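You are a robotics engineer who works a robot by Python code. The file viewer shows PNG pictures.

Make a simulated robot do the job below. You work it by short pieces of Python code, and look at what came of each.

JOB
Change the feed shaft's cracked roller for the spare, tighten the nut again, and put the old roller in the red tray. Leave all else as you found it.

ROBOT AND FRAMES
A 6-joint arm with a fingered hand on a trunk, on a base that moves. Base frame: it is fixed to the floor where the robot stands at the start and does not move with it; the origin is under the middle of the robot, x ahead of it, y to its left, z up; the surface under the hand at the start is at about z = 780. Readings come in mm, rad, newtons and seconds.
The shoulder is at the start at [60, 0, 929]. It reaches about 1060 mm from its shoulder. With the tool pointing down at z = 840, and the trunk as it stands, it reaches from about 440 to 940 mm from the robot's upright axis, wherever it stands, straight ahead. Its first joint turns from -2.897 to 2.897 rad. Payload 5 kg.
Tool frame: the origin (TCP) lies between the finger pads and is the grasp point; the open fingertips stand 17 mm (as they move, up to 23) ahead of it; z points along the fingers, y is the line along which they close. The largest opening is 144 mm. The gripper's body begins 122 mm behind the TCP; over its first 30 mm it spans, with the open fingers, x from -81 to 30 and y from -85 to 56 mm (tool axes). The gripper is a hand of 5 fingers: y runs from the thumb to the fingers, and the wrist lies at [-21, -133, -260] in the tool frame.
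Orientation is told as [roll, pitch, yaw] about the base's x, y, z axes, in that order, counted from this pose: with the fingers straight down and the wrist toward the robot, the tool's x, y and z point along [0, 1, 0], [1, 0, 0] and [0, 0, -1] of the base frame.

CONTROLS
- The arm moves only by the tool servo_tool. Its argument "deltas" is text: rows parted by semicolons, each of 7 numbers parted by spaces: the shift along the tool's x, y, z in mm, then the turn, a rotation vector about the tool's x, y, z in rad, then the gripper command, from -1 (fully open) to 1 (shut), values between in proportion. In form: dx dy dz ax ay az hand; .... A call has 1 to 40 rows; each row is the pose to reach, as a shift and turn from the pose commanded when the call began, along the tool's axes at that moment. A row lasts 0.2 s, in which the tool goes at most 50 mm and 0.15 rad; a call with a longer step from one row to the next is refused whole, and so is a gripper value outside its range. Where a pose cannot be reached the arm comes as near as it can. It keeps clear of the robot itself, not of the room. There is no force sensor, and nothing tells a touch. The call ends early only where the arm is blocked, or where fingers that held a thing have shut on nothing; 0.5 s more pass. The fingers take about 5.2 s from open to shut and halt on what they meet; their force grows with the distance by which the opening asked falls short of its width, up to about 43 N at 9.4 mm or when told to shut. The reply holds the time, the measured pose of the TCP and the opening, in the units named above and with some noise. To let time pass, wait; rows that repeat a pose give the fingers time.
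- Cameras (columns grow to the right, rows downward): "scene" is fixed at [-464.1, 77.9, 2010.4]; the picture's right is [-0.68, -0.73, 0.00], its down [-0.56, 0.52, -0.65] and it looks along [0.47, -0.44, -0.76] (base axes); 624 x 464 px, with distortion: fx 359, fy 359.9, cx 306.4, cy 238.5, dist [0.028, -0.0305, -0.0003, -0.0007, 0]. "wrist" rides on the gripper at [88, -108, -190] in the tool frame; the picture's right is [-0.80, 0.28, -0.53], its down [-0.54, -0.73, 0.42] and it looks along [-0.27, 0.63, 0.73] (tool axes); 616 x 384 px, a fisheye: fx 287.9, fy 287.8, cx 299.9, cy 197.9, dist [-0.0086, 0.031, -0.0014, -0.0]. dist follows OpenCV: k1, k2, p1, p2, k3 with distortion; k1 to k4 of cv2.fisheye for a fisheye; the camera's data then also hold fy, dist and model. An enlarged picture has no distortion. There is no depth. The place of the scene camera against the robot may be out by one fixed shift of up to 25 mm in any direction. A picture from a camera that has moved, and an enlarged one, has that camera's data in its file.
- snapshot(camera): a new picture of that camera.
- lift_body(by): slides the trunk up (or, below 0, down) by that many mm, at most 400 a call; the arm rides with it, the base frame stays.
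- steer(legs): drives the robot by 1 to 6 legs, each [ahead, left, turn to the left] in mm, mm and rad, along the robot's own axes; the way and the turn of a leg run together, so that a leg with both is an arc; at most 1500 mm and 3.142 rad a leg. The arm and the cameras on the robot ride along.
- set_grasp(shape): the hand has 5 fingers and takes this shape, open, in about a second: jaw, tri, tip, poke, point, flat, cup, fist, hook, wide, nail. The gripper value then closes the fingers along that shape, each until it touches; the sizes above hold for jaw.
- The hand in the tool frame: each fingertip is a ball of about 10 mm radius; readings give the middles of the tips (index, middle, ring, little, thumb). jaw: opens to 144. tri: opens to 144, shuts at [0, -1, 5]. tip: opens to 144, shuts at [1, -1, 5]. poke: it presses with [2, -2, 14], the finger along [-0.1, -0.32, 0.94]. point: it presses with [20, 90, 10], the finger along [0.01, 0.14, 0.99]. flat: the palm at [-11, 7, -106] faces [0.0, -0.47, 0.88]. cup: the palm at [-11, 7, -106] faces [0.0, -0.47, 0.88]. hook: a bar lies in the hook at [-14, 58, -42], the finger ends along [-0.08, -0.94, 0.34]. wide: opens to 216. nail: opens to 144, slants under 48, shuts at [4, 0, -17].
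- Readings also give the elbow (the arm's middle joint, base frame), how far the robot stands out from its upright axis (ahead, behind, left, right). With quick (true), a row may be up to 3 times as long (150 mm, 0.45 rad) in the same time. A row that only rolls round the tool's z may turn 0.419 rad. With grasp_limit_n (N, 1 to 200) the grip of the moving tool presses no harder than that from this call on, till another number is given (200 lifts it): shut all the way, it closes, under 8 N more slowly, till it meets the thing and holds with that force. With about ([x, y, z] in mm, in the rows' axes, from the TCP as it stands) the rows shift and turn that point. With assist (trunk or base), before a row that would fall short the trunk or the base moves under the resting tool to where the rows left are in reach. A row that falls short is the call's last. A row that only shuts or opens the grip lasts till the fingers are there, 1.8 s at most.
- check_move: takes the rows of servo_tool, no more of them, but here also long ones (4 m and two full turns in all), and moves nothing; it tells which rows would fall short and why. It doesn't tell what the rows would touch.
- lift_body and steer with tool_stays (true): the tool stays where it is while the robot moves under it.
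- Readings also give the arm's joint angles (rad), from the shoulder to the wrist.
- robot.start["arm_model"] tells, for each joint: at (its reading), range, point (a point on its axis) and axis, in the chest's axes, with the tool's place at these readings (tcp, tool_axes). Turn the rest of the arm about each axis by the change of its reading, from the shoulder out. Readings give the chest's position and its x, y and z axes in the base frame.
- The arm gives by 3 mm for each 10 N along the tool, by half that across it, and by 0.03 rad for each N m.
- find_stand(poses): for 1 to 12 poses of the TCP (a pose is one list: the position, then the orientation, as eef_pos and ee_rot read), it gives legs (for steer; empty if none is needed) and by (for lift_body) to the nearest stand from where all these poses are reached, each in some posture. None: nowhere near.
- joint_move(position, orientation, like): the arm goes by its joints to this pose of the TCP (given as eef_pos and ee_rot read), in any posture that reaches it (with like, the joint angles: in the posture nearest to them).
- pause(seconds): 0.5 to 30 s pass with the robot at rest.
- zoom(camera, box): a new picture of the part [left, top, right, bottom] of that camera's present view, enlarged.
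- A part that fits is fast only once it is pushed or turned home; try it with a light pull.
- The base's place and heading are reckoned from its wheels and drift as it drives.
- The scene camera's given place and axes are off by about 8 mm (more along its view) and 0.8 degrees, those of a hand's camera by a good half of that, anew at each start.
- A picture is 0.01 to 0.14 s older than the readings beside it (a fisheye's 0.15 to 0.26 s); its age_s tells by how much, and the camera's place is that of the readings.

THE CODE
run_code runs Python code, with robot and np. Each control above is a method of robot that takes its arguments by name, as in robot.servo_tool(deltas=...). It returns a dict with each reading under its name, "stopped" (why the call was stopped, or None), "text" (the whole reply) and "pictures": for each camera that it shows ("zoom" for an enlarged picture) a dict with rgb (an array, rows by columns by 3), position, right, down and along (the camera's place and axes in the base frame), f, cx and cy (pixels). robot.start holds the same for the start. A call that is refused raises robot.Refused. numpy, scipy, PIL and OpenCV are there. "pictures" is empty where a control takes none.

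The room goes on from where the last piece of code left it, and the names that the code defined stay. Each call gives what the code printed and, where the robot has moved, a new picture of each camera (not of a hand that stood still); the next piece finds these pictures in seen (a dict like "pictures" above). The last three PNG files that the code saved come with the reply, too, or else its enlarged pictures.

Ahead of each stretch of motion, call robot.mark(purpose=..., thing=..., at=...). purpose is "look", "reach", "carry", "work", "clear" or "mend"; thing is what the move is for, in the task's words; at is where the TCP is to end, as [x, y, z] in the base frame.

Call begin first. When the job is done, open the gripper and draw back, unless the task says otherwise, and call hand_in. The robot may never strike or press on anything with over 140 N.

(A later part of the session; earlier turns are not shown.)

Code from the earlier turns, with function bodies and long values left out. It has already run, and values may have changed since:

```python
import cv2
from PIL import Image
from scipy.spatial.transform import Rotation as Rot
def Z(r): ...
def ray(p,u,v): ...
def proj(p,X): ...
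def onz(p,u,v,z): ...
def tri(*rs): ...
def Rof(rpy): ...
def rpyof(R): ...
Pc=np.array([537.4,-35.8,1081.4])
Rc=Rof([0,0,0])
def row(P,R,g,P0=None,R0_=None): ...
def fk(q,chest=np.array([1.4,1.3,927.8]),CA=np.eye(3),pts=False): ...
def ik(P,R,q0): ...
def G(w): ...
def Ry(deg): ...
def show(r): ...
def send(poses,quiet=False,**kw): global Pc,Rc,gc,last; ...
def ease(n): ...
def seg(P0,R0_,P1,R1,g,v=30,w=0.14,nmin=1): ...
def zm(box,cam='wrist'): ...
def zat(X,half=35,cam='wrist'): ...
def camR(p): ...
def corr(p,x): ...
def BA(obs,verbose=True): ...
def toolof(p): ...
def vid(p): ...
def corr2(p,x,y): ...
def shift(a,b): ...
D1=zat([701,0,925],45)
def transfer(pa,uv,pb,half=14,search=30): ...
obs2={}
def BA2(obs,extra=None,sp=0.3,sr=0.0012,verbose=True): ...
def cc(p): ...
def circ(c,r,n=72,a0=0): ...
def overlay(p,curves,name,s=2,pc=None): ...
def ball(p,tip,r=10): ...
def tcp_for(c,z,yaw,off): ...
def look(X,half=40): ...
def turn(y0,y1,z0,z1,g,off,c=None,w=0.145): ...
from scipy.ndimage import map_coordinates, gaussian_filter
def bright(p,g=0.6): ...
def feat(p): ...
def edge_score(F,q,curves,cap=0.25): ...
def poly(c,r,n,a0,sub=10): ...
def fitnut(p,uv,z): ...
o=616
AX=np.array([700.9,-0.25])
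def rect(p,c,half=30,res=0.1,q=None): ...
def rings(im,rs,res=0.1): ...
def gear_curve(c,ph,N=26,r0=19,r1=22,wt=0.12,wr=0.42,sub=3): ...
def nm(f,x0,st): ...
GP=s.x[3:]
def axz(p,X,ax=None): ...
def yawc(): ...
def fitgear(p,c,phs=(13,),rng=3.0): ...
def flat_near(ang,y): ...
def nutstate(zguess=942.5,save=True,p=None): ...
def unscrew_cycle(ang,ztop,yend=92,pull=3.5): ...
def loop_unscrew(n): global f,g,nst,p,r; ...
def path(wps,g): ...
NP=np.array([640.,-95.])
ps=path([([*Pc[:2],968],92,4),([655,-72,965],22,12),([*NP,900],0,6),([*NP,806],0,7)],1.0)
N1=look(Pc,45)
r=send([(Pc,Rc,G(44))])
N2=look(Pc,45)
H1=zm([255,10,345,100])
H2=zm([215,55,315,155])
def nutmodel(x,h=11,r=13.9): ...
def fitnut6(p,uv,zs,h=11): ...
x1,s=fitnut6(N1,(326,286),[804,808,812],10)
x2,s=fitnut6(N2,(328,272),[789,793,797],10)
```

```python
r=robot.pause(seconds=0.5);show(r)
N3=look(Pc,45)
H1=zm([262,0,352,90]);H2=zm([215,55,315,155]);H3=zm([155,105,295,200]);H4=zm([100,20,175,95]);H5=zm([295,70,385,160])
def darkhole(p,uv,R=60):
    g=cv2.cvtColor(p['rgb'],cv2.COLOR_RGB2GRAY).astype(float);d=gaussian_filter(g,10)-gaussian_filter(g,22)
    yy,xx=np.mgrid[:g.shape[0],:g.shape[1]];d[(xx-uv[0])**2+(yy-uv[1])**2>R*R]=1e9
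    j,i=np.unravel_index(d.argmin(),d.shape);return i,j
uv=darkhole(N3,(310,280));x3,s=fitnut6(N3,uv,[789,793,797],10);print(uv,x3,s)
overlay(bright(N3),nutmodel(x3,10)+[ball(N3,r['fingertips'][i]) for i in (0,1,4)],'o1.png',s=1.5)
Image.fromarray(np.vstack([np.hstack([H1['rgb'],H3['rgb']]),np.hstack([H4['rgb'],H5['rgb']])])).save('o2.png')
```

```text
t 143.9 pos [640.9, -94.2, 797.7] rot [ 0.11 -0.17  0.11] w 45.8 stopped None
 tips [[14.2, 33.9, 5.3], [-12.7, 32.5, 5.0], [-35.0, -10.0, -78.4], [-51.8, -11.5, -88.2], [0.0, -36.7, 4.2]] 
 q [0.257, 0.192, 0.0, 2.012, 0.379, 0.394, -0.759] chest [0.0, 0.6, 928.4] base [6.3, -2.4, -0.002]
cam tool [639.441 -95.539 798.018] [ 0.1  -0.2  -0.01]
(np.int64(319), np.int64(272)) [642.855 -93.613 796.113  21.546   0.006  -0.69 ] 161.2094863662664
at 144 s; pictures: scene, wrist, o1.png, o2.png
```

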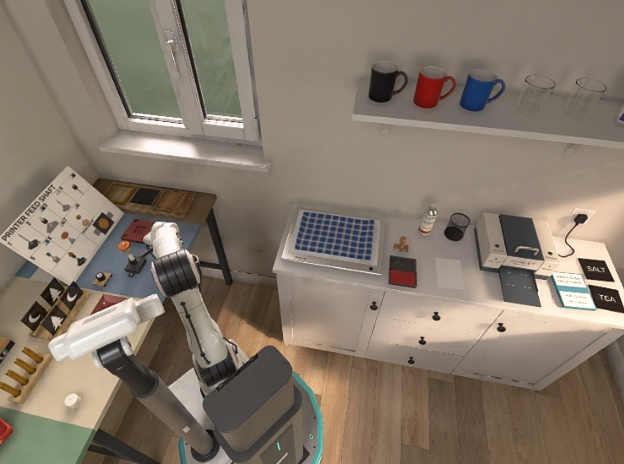

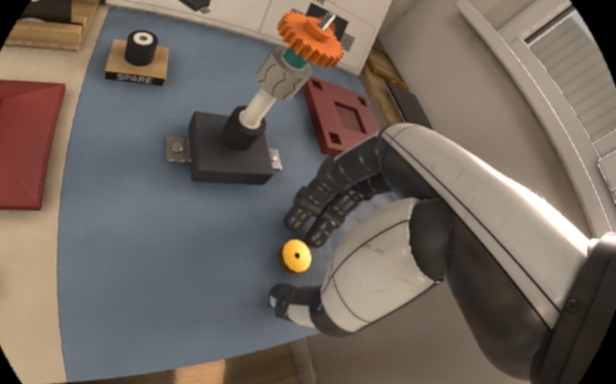

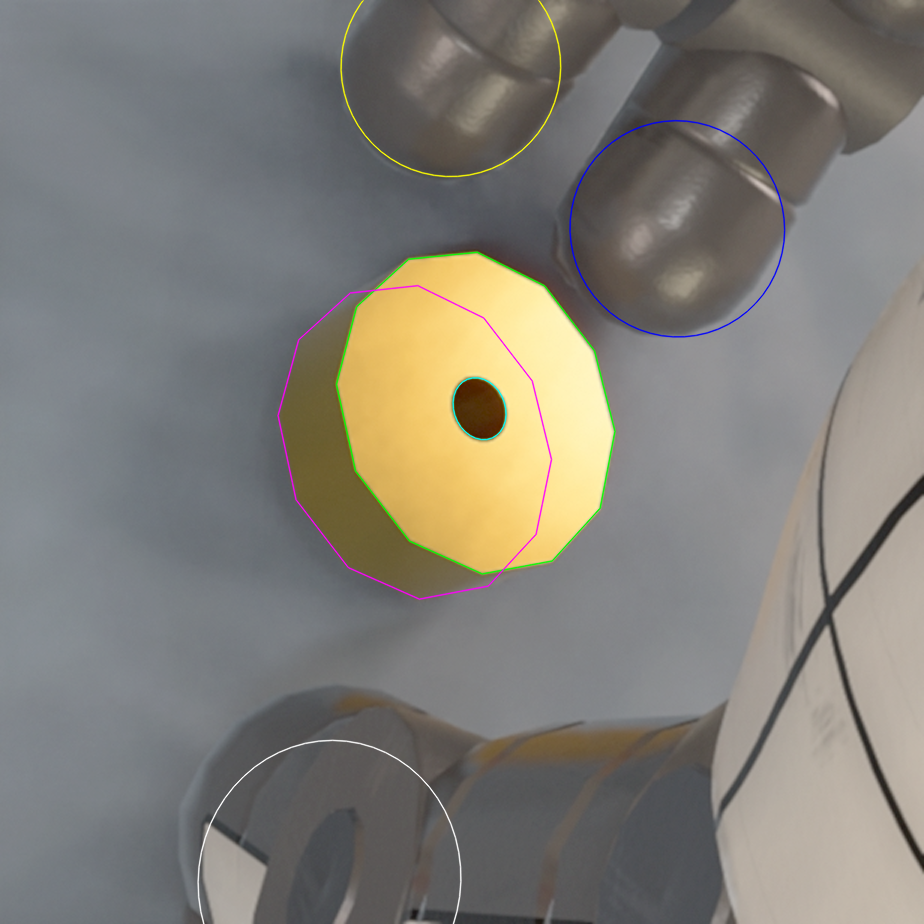

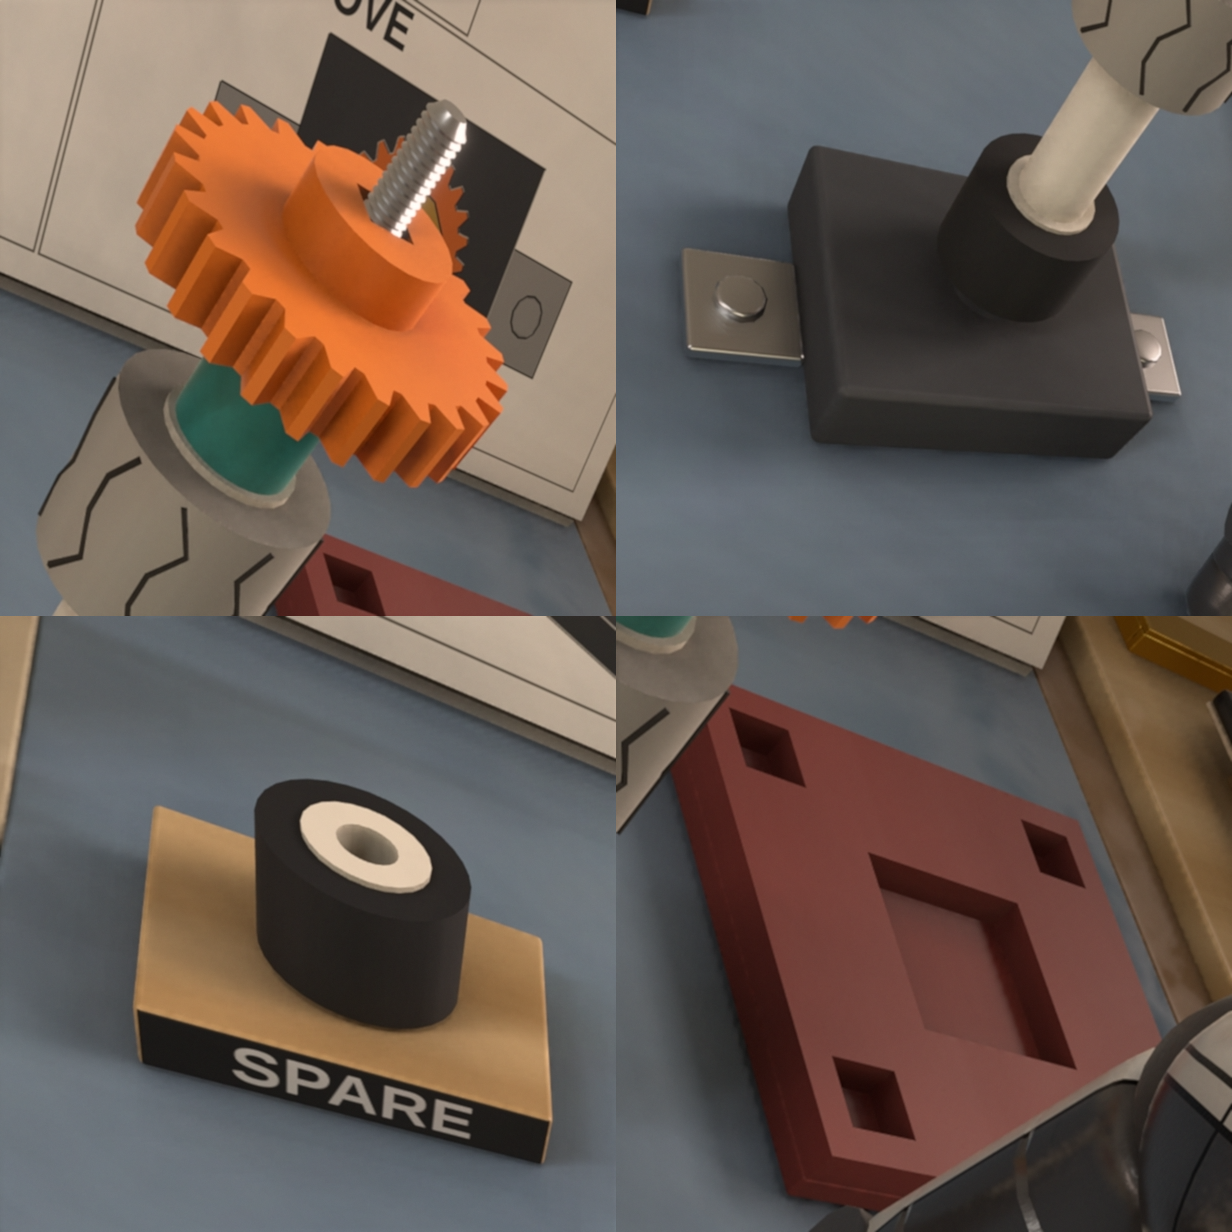

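```python
obs3={k:list(v) for k,v in obs2.items()}
for k,v in dict(screwL=(H3,741.5-o,296),screwR=(H3,1147-o,346),tab1=(H3,682-o,249),tab2=(H3,686-o,349),spare=(H4,366,844-o),blk1=(H4,156,806-o),blk2=(H4,542,938-o),blk3=(H4,552,1122-o),blk4=(H4,135,1008-o),
   pl1=(H5,869-o,853-o),pl2=(H5,1018-o,903-o),pl3=(H5,1076-o,1069-o),plA=(H5,730-o,709-o),plB=(H5,856-o,1131-o)).items(): obs3[k].append(v)
HE3,PT3,VC3=BA2(obs3,sp=0.7)
```

```text
he [-1.953 -2.676  0.081] [-0.385  0.382 -0.48 ] [1.813 1.554 2.336] [0.143 0.128 0.19 ] cost 51.89205533387377
(429.3, 52.1, 1271.3) [ 0.186 -0.024 -0.112] [0.009 0.013 0.038]
(614.3, 121.2, 1234.7) [-0.397  0.807  0.515] [-0.058  0.013 -0.084]
(788.7, 110.4, 1161.6) [-0.252  0.106  0.394] [ 0.051 -0.011 -0.029]
(598.7, -94.7, 1131.7) [-0.301 -0.3    0.117] [ 0.079  0.036 -0.036]
(530.7, -7.8, 987.4) [ 0.397  0.163 -0.436] [-0.12   0.013  0.027]
nut [700.662  -0.297 942.791] [0.468 0.482 3.248] [(0.2, -0.1), (-0.5, 0.2), (0.0, -0.3)]
spare [729.594 131.137 816.256] [0.837 0.743 3.366] [(-0.8, -0.0), (0.0, 0.5), (-0.1, -0.2), (0.2, -0.3), (0.4, 0.1)]
screwL [673.503  37.843 786.779] [0.528 0.497 3.408] [(0.4, 1.1), (0.9, 0.7), (-0.4, 0.1), (0.5, -0.4), (0.0, -0.3)]
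tab1 [677.436  52.449 783.635] [0.565 0.523 3.411] [(-0.3, 0.3), (-0.3, 0.1), (-0.2, 0.2), (-0.6, -0.2), (0.9, -0.2)]
tab2 [658.312  39.135 783.61 ] [0.536 0.502 3.412] [(0.1, -0.3), (0.6, 2.4), (-0.8, 1.0), (-0.3, 0.5), (1.1, -0.8)]
blk1 [732.481 169.568 791.651] [0.991 0.857 3.402] [(0.9, -0.7), (0.5, -0.6), (-0.2, 0.0), (-0.8, -0.1)]
blk2 [767.32  121.195 791.773] [0.851 0.802 3.402] [(-0.6, -0.2), (-0.2, -1.5), (0.5, 0.8), (0.3, 0.6)]
blk3 [726.638  92.426 791.713] [0.708 0.654 3.399] [(-0.7, 0.5), (0.4, -0.7), (0.7, 0.3), (1.1, 0.7), (-1.3, 0.2)]
blk4 [692.174 140.607 791.827] [0.853 0.729 3.397] [(1.2, 0.3), (-0.4, -0.6), (-0.1, -0.4), (-0.0, -0.8), (-0.3, 0.7)]
pl1 [872.753 -71.035 795.968] [0.882 1.027 3.414] [(-1.0, -0.4), (-0.5, 0.7), (-0.0, -0.4), (0.0, 0.1), (0.4, -0.0)]
pl2 [ 898.691 -109.517  796.018] [1.015 1.16  3.418] [(-0.1, 0.4), (-0.5, -0.2), (0.2, 0.1), (0.6, -0.1), (0.1, 0.8)]
pl4 [834.127 -97.36  796.045] [0.818 0.904 3.416] [(0.4, -0.3), (-0.5, -0.1), (-0.2, -0.9), (-0.9, -0.2)]
plA [880.558 -29.714 795.873] [0.879 1.043 3.415] [(-0.1, 0.1), (-0.6, -1.0), (0.9, -0.6), (-0.2, -0.3), (-0.1, -0.1)]
plB [792.709 -89.624 795.88 ] [0.708 0.751 3.411] [(-0.3, -0.4), (1.7, 0.5), (-0.3, -2.1), (-1.3, -0.1), (-0.6, -1.9)]
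pl3 [ 860.06  -135.534  796.038] [0.972 1.057 3.416] [(-0.6, 0.1), (-0.7, 0.8), (1.1, 0.6)]
plC [ 940.181 -117.506  795.962] [1.16  1.351 3.419] [(-0.2, -0.1), (0.2, -0.1)]
plD [ 852.17  -177.197  796.012] [1.061 1.109 3.418] [(0.0, 0.2), (0.4, 0.2), (-0.5, 0.2)]
screwR [728.247 -38.459 786.901] [0.518 0.536 3.412] [(0.1, -0.4), (0.7, 0.9), (0.8, 1.7), (-1.4, 0.1)]
at 144 s; pictures: none, as the robot has not moved
```

```python
HE,PT,VC=HE3,PT3,VC3
AX=np.array([700.75,-0.3])
def cv(p): return corr2(p,HE,VC[vid(p)]) if vid(p) in VC else cc(p)
def vert(q,uv,xy):
    o_,d=ray(q,*uv);return tri((o_,d),(np.r_[xy[:2],0],np.array([0,0,1.])))
print('blk bottom',vert(cv(H4),(542,1162-o),PT['blk3']),vert(cv(H4),(140,1062-o),PT['blk4']))
print('tip',vert(cv(H1),(451,108),AX))
def fitcirc(p,z0,r0,xy=None,q=None,dz=3,dr=1.5,cap=.3):
    F=feat(p);q=cv(p) if q is None else q;xy=AX if xy is None else xy
    v=xy-q['position'][:2];e=np.array([-v[1],v[0]])/np.linalg.norm(v)
    f=lambda x:-edge_score(F,q,[circ([*(xy+e*x[2]),x[0]],x[1],120)],cap)
    c=sorted(((f([z,r_,l]),z,r_,l) for z in np.arange(z0-dz,z0+dz,.25) for r_ in np.arange(r0-dr,r0+dr+.01,.25) for l in (-.6,-.3,0,.3,.6)))[:4]
    b=min((nm(f,x[1:],[.2,.1,.1]) for x in c),key=lambda s:s.fun);return b.x,-b.fun,circ([*(xy+e*b.x[2]),b.x[0]],b.x[1])
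cs=[]
for n,z,r_ in (('hubtop',930,9),('hubbot',922,9),('spacerbot',898,7.5),('rollertop',897,15)):
    a=fitcirc(H1,z,r_,dr=.75);print(n,a[:2]);cs.append(a[2])
F=feat(H1);q=cv(H1)
fg=lambda x:-edge_score(F,q,[gear_curve([x[0],x[1],x[3]],x[2],24,*GP),gear_curve([x[0],x[1],x[4]],x[2],24,*GP)],.5)
b=min((nm(fg,[*AX,a,z,z-8],[.2,.2,1,.3,.3]) for a in (12,14) for z in (921,921.5,922,922.5)),key=lambda s:s.fun);print('gear',b.x,b.fun);x=b.x
overlay(H1,cs+[gear_curve([x[0],x[1],x[3]],x[2],24,*GP),gear_curve([x[0],x[1],x[4]],x[2],24,*GP)],'o1.png',pc=q)
cs=[]
for n,z,r_ in (('rollertop',897,15),('rollerbot',876,15),('lowhub',835,8.5)):
    a=fitcirc(H2,z,r_,dr=.75);print(n,a[:2]);cs.append(a[2])
overlay(H2,cs,'o2.png',pc=cv(H2),s=1.5)
def nutmodel(x,h=11,r=14.0):
    R=Rot.from_rotvec(np.radians([x[4],x[5],0])).as_matrix()
    cs=[poly([0,0,0],r,12,x[3]),circ([0,0,0],2.7,30),poly([0,0,-h],r,12,x[3],5)]
    return [c@R.T+x[:3] for c in cs]
print(fitnut6(N3,uv,[793],10),onz(cv(N3),319.5,272.3,792))
```

```text
blk bottom (array([726.611,  92.479, 781.531]), [0.06, 0.06]) (array([692.162, 140.621, 781.108]), [0.02, 0.02])
tip (array([700.744,  -0.086, 938.902]), [0.21, 0.21])
hubtop (array([927.801,   9.135,   0.279]), np.float64(92.54840950303992))
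hubbot (array([921.41 ,   8.623,   0.221]), np.float64(54.86156589998838))
spacerbot (array([897.763,   7.798,   0.093]), np.float64(67.88334539501528))
rollertop (array([896.934,  14.964,   0.096]), np.float64(71.3891542987805))
gear [700.224  -0.291  13.104 921.962 914.032] -301.5136854249776
rollertop (array([896.901,  14.946,   0.097]), np.float64(53.074055000050166))
rollerbot (array([875.205,  15.169,   0.165]), np.float64(49.88966442086256))
lowhub (array([833.686,   9.282,   0.242]), np.float64(88.34650048168785))
(array([643.973, -94.255, 795.195,  21.51 ,   0.02 ,  -0.641]), np.float64(161.36345900815178)) [645.936 -95.431 792.   ]
at 144 s; pictures: o1.png, o2.png
```

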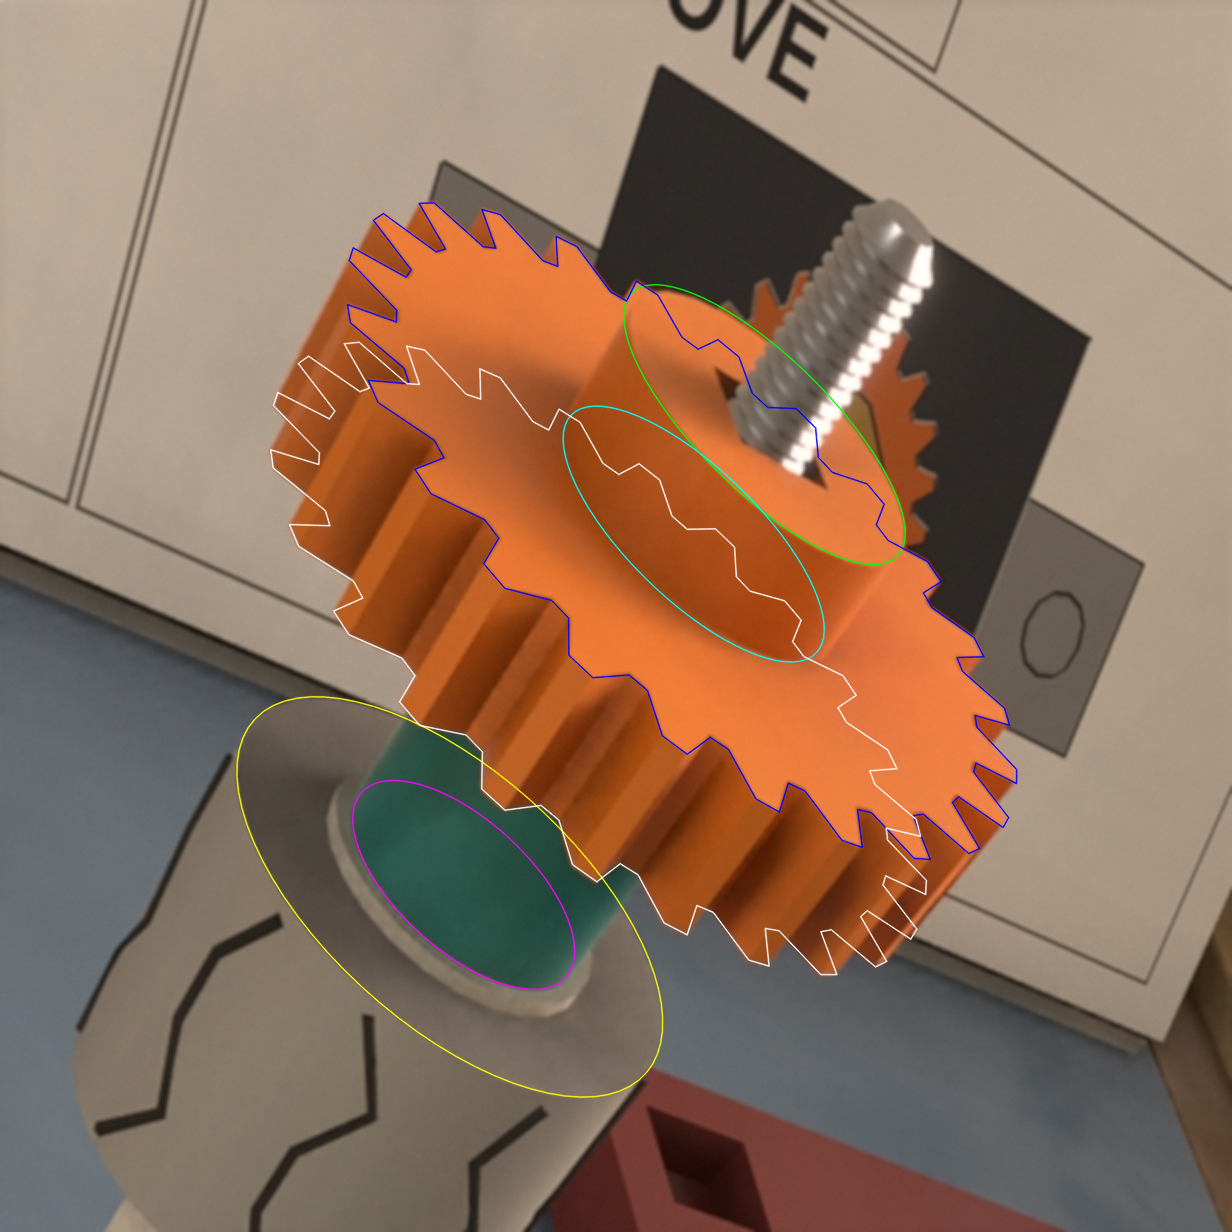

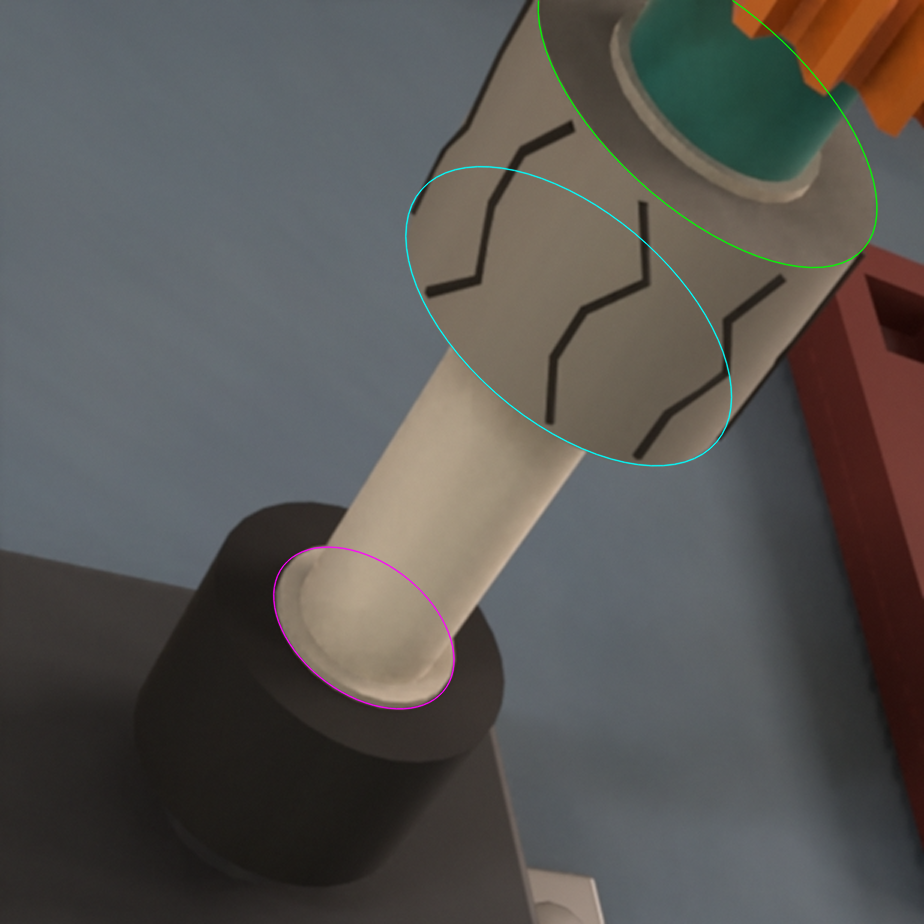

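```python
TZ=781.6;NUT=np.array([643.7,-94.1,795.6]);NUTANG=21.5
YG=-1.8;OFFG=np.array([0,0.15,0])
PG=tcp_for(AX,922.5,YG,OFFG)
robot.mark(purpose='reach',thing='gear',at=PG.tolist())
ps=path([([640,-95,830],0,3),([648,-84,950],0,6),([*PG[:2],966],YG,6),(PG,YG,6)],lambda t:G(44) if t<3 else G(62))
r=send(ps+[ps[-1]])
G1=look([*AX,920],45)
def fitgear2(p,c,dz=8,phs=(12,14.5),rng=2.5):
    F=feat(p);q=cc(p)
    f=lambda x:-edge_score(F,q,[gear_curve([x[0],x[1],c[2]],x[2],24,*GP),gear_curve([x[0],x[1],c[2]-dz],x[2],24,*GP),circ([x[0],x[1],c[2]+6],9,90)],.5)
    cand=sorted(((f([c[0]+dx,c[1]+dy,a]),[c[0]+dx,c[1]+dy,a]) for a in phs for dx in np.arange(-rng,rng+.1,.5) for dy in np.arange(-rng,rng+.1,.5)),key=lambda t:t[0])[:6]
    b=min((nm(f,x0,[.2,.2,1]) for _,x0 in cand),key=lambda s:s.fun)
    return b.x[:2],b.x[2]%15,-b.fun
g=fitgear2(G1,[*AX,921.9]);print(g)
overlay(bright(G1),[gear_curve([*g[0],921.9],g[1],24,*GP)],'o1.png',s=1.5)
Image.fromarray(rect(bright(G1),[*g[0],927.9],12,.03)).save('o2.png')
```

```text
t 148.6 pos [700.2, -0.6, 922.9] rot [ 0.06  0.06 -1.78] w 61.8 stopped None
 tips [[11.8, 40.9, 5.2], [-11.9, 40.2, 5.7], [-35.0, -10.0, -78.4], [-51.8, -11.5, -88.2], [0.0, -42.1, 4.0]] 
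 q [0.037, 0.182, 0.0, 1.695, -0.176, 0.721, -0.197] chest [0.4, 0.9, 928.4] base [6.3, -2.4, -0.002]
 cmd [700.6    -0.295 922.5  ] [ 0.   0.  -1.8]
cam tool [700.049  -1.004 922.735] [ 0.17  0.06 -1.78]
(array([699.414,   1.331]), np.float64(13.158509621909511), np.float64(374.69599560305255))
at 149 s; pictures: scene, wrist, o1.png, o2.png
```

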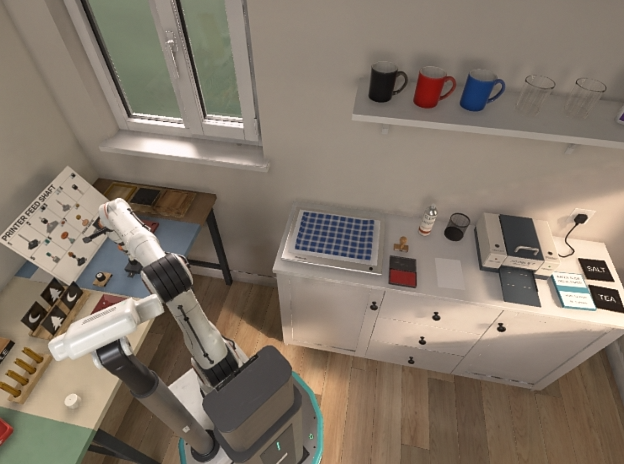

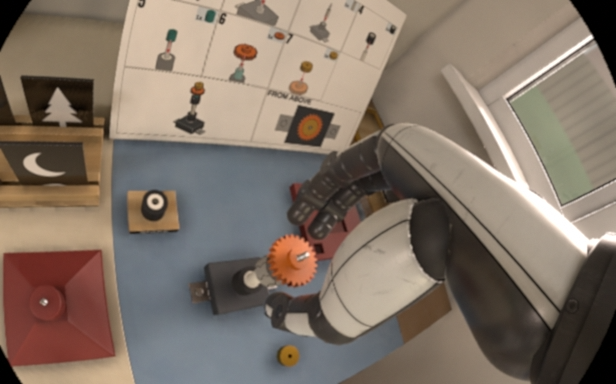

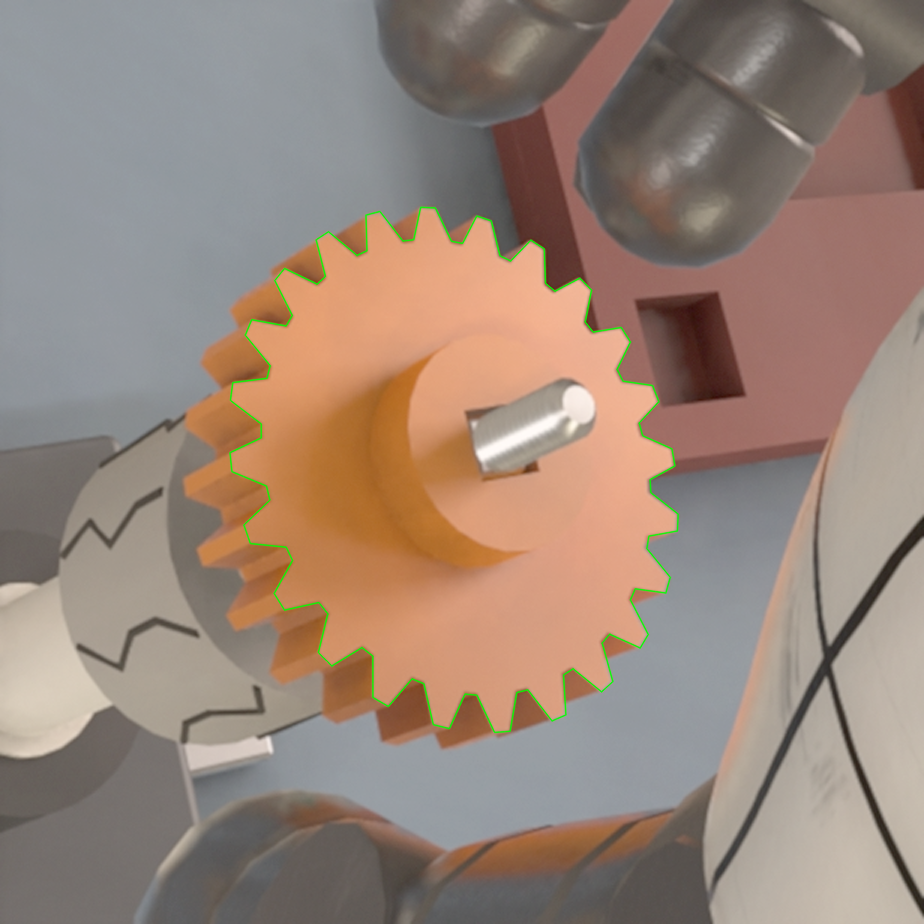

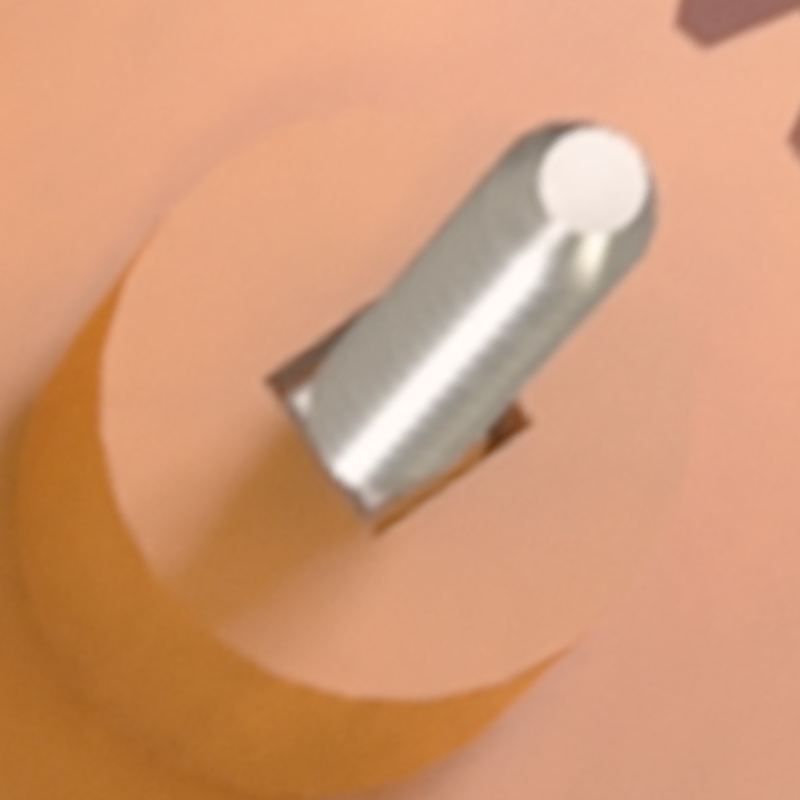

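```python
r=send([(Pc,Rc,1.0)],grasp_limit_n=12)
G2=look([*AX,920],45)
g=fitgear2(G2,[*AX,921.9]);print(g)
overlay(bright(G2),[gear_curve([*g[0],921.9],g[1],24,*GP)]+[ball(G2,r['fingertips'][i]) for i in (0,1,4)],'o1.png',s=1.5)
```

```text
t 150.9 pos [700.2, -0.7, 922.9] rot [ 0.06  0.06 -1.78] w 37.5 stopped None
 tips [[11.7, 25.6, 5.0], [-11.9, 26.4, 4.8], [-34.5, -9.8, -87.3], [-50.7, -10.0, -95.8], [0.7, -31.0, 4.8]] 
 q [0.037, 0.182, 0.0, 1.695, -0.178, 0.721, -0.197] chest [0.5, 0.8, 928.4] base [6.3, -2.4, -0.002]
 cmd [700.6    -0.295 922.5  ] [ 0.   0.  -1.8]
cam tool [700.101  -1.075 922.642] [ 0.15  0.07 -1.78]
(array([699.965,   0.498]), np.float64(13.338046958796301), np.float64(340.84760701047827))
at 151 s; pictures: scene, wrist, o1.png
```

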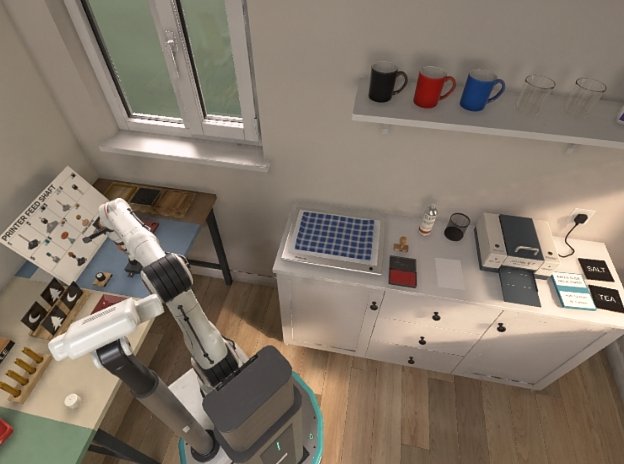

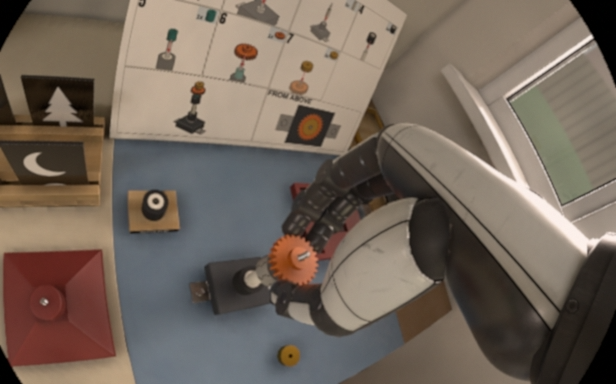

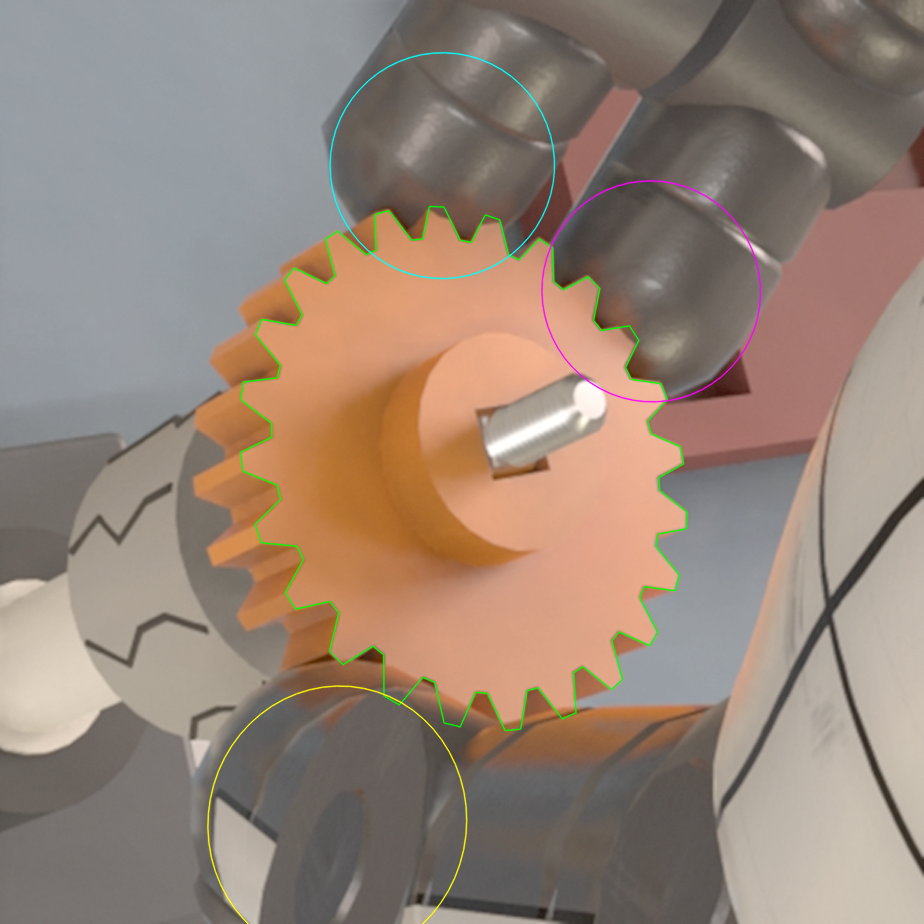

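```python
robot.mark(purpose='carry',thing='gear',at=[*NUT[:2],805])
r=send(seg(Pc,Rc,Pc+[0,0,40],Rc,1.0,v=6))
G3=look(Pc+[0,0,-12],45)
def gearmodel(x):
    R=Rot.from_rotvec(np.radians([x[4],x[5],0])).as_matrix()
    cs=[gear_curve([0,0,0],x[3],24,*GP),gear_curve([0,0,-8],x[3],24,*GP),circ([0,0,6],9,90)]
    return [c@R.T+x[:3] for c in cs]
def fit6(p,model,X0,angs,rng=2.5,cap=.5,q=None,dds=(0,)):
    F=feat(p);q=cc(p) if q is None else q;o_=q['position'];D=np.linalg.norm(X0-o_);d=(X0-o_)/D;e1=np.cross(d,[0,0,1]);e1/=np.linalg.norm(e1);e2=np.cross(d,e1)
    def X(y): return np.r_[o_+d*(D+y[0])+e1*y[1]+e2*y[2],y[3:]]
    f=lambda y:-edge_score(F,q,model(X(y)),cap)
    cand=sorted(((f(np.array([0,a,b,an,0,0])),[0,a,b,an,0,0]) for an in angs for a in np.arange(-rng,rng+.1,.4) for b in np.arange(-rng,rng+.1,.4)),key=lambda t:t[0])[:5]
    b=min((nm(f,np.array(y)+[dd,0,0,0,0,0],[2,.2,.2,1,1.5,1.5]) for _,y in cand for dd in dds),key=lambda s:s.fun)
    for i in range(2): b=nm(f,b.x,[1,.1,.1,.5,1,1])
    return X(b.x),-b.fun
def intool(p,X):
    P,R=toolof(p);return R.T@(X[:3]-P)
xg,s=fit6(G2,gearmodel,np.array([*AX,921.9]),(13,));print(xg,s,intool(G2,xg))
xg,s=fit6(G3,gearmodel,toolof(G3)[0]+[0,0,-1.5],(12,14.5));print(xg,s,intool(G3,xg))
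overlay(bright(G3),gearmodel(xg),'o1.png',s=1.5)
```

```text
t 153.1 pos [701.1, 1.0, 965.4] rot [ 0.06  0.06 -1.78] w 37.5 stopped None
 tips [[13.0, 26.0, 5.0], [-11.9, 26.4, 4.8], [-35.6, -6.1, -92.7], [-52.6, -8.4, -100.6], [0.7, -31.0, 4.8]] 
 q [0.035, 0.162, 0.0, 1.616, -0.213, 0.834, -0.225] chest [0.4, 0.9, 928.4] base [6.3, -2.4, -0.002]
 cmd [700.6    -0.295 962.5  ] [ 0.   0.  -1.8]
cam tool [699.615  -0.488 965.115] [ 0.12 -0.   -1.79]
[699.947   0.514 921.904  13.361   0.2     0.117] 341.41393651791765 [ 1.582 -0.202  0.743]
[699.787   0.938 963.803  13.989   0.371  -0.067] 355.4934265409184 [1.428 0.127 1.315]
at 153 s; pictures: scene, wrist, o1.png
```

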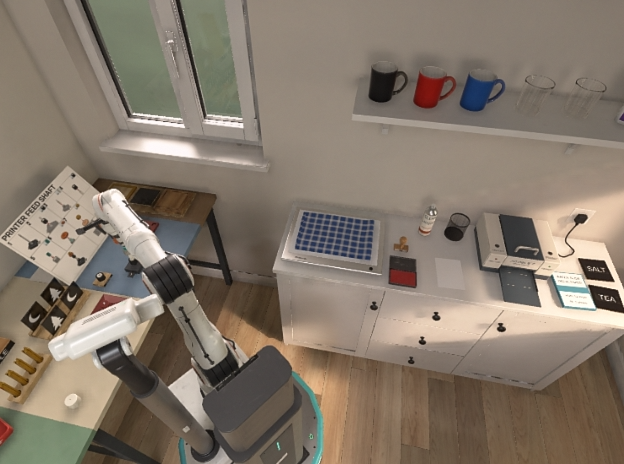

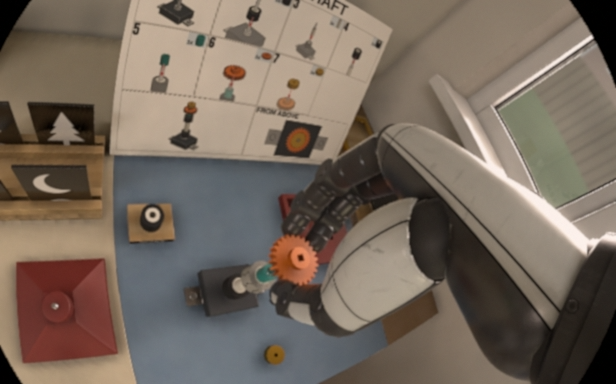

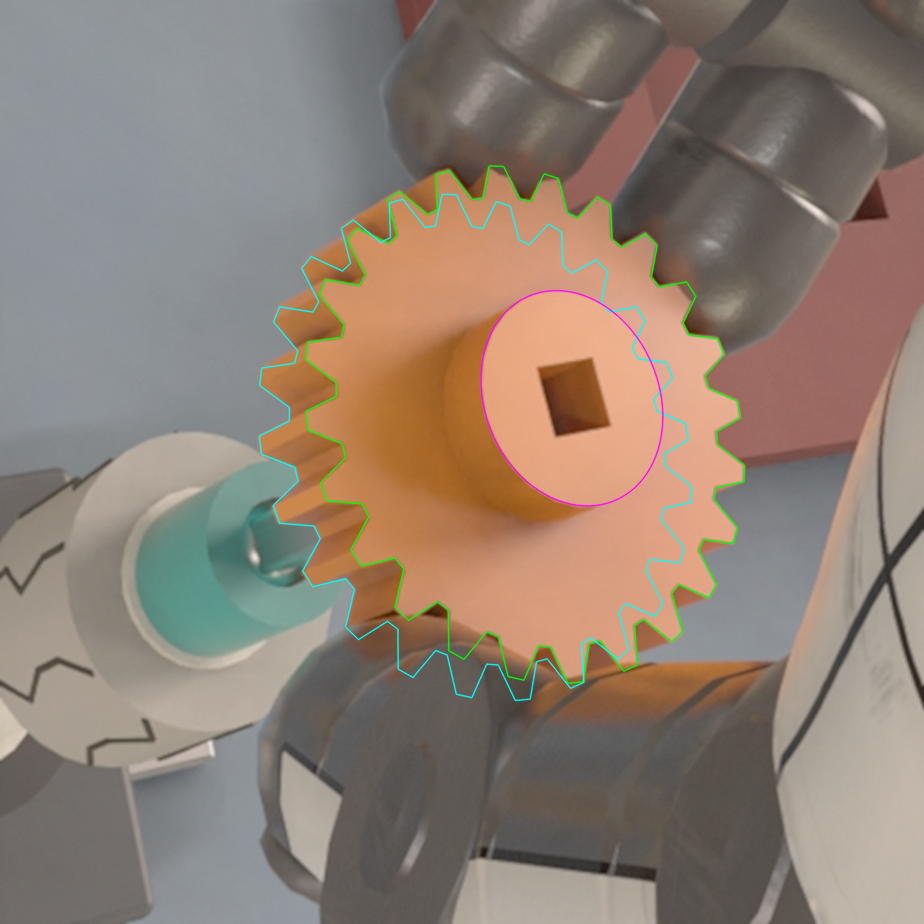

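```python
PGN=np.array([643.3,-94.9,804.6])
ps=path([([651,-82,955],YG,7),([*PGN[:2],880],YG,4),([*PGN[:2],817],YG,5),(PGN,YG,5)],1.0)
r=send(ps+[ps[-1]])
G4=look(Pc,45)
xg,s=fit6(G4,gearmodel,toolof(G4)[0]+[0,0,-1.5],(12,14.5));print(xg,s,intool(G4,xg))
H6=zat([*AX,915],45)
overlay(bright(G4),gearmodel(xg),'o1.png',s=1.5);Image.fromarray(H6['rgb']).save('o2.png')
```

```text
t 157.6 pos [643.5, -96.3, 804.7] rot [-0.06  0.17 -1.78] w 36.1 stopped None
 tips [[13.4, 26.5, 6.0], [-11.9, 26.4, 4.8], [-35.6, -6.1, -92.7], [-52.6, -8.4, -100.6], [0.7, -31.0, 4.8]] 
 q [0.246, 0.185, 0.0, 1.995, 0.272, 0.407, -0.632] chest [0.3, 0.6, 928.4] base [6.3, -2.4, -0.002]
 cmd [643.3 -94.9 804.6] [ 0.   0.  -1.8]
cam tool [643.511 -96.498 804.868] [-0.    0.23 -1.8 ]
[643.434 -94.654 803.81   13.988  -2.296   0.891] 335.35798181103854 [ 1.841 -0.13   1.058]
at 158 s; pictures: scene, wrist, o1.png, o2.png
```

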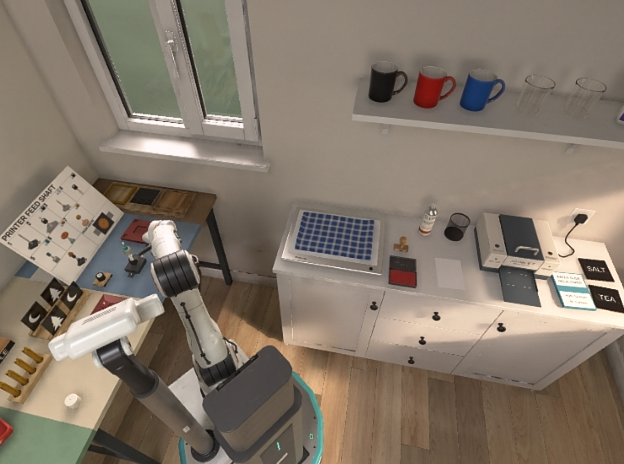

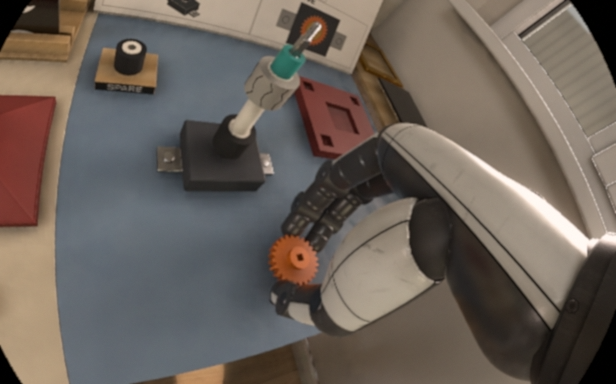

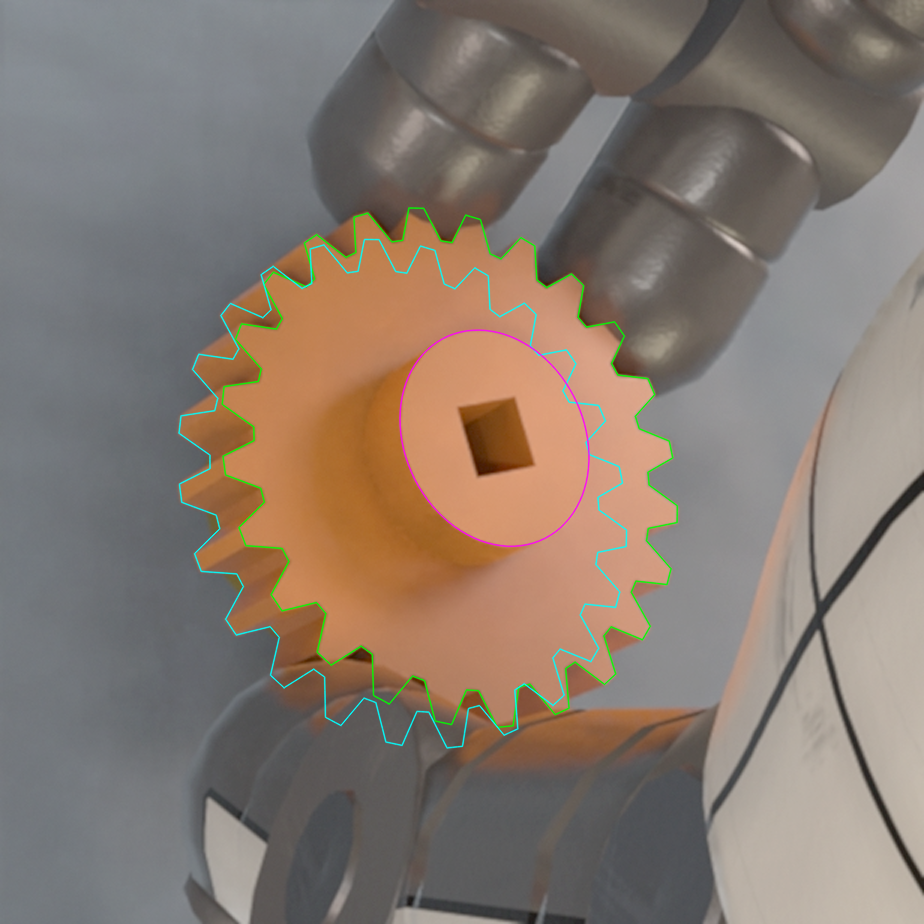

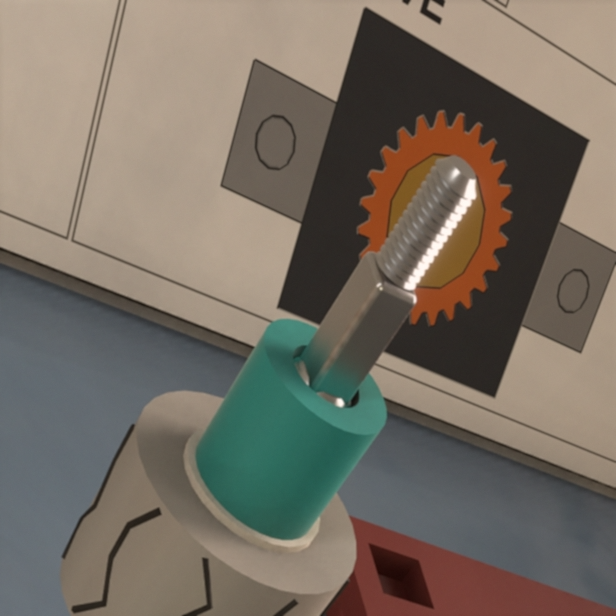

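```python
robot.mark(purpose='clear',thing='gear',at=Pc.tolist())
r=send([(Pc,Rc,G(60))])
G5=look(Pc,45)
xg,s=fit6(G5,gearmodel,toolof(G5)[0]+[0,0,-1.5],(12,14.5));print(xg,s,intool(G5,xg));GEAR=xg.copy()
H6=zat([*AX,915],45)
overlay(bright(G5),gearmodel(xg),'o1.png',s=1.5)
q=cc(H6)
cs=[]
for n,z,r_ in (('spacertop',914,8),('spacerhole',914,4.3),('spacerbot',898,8)):
    a=fitcirc(H6,z,r_,dr=.5,dz=1.5);print(n,a[:2]);cs.append(a[2])
overlay(H6,cs+[circ([*AX,926],2.6*2**.5,4,35.6+45),circ([*AX,938.9],1.5)],'o2.png')
```

```text
t 159.3 pos [643.7, -96.2, 805.1] rot [-0.06  0.17 -1.78] w 60.4 stopped None
 tips [[12.6, 39.9, 5.8], [-11.5, 39.4, 5.8], [-35.4, -9.4, -80.3], [-51.5, -11.6, -89.5], [-0.2, -42.1, 4.4]] 
 q [0.244, 0.185, 0.0, 1.995, 0.272, 0.408, -0.63] chest [0.3, 0.6, 928.4] base [6.3, -2.4, -0.002]
 cmd [643.3 -94.9 804.6] [ 0.   0.  -1.8]
cam tool [643.65  -96.365 805.173] [ 0.01  0.22 -1.8 ]
[643.358 -94.502 802.496  15.921   0.215   0.004] 368.5388655556952 [ 1.852 -0.339  2.679]
spacertop (array([914.211,   7.953,  -0.738]), np.float64(82.52273529152325))
spacerhole (array([914.215,   4.308,  -0.761]), np.float64(83.56808267249211))
spacerbot (array([898.455,   7.929,  -0.686]), np.float64(71.53776548265955))
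at 159 s; pictures: scene, wrist, o1.png, o2.png
```

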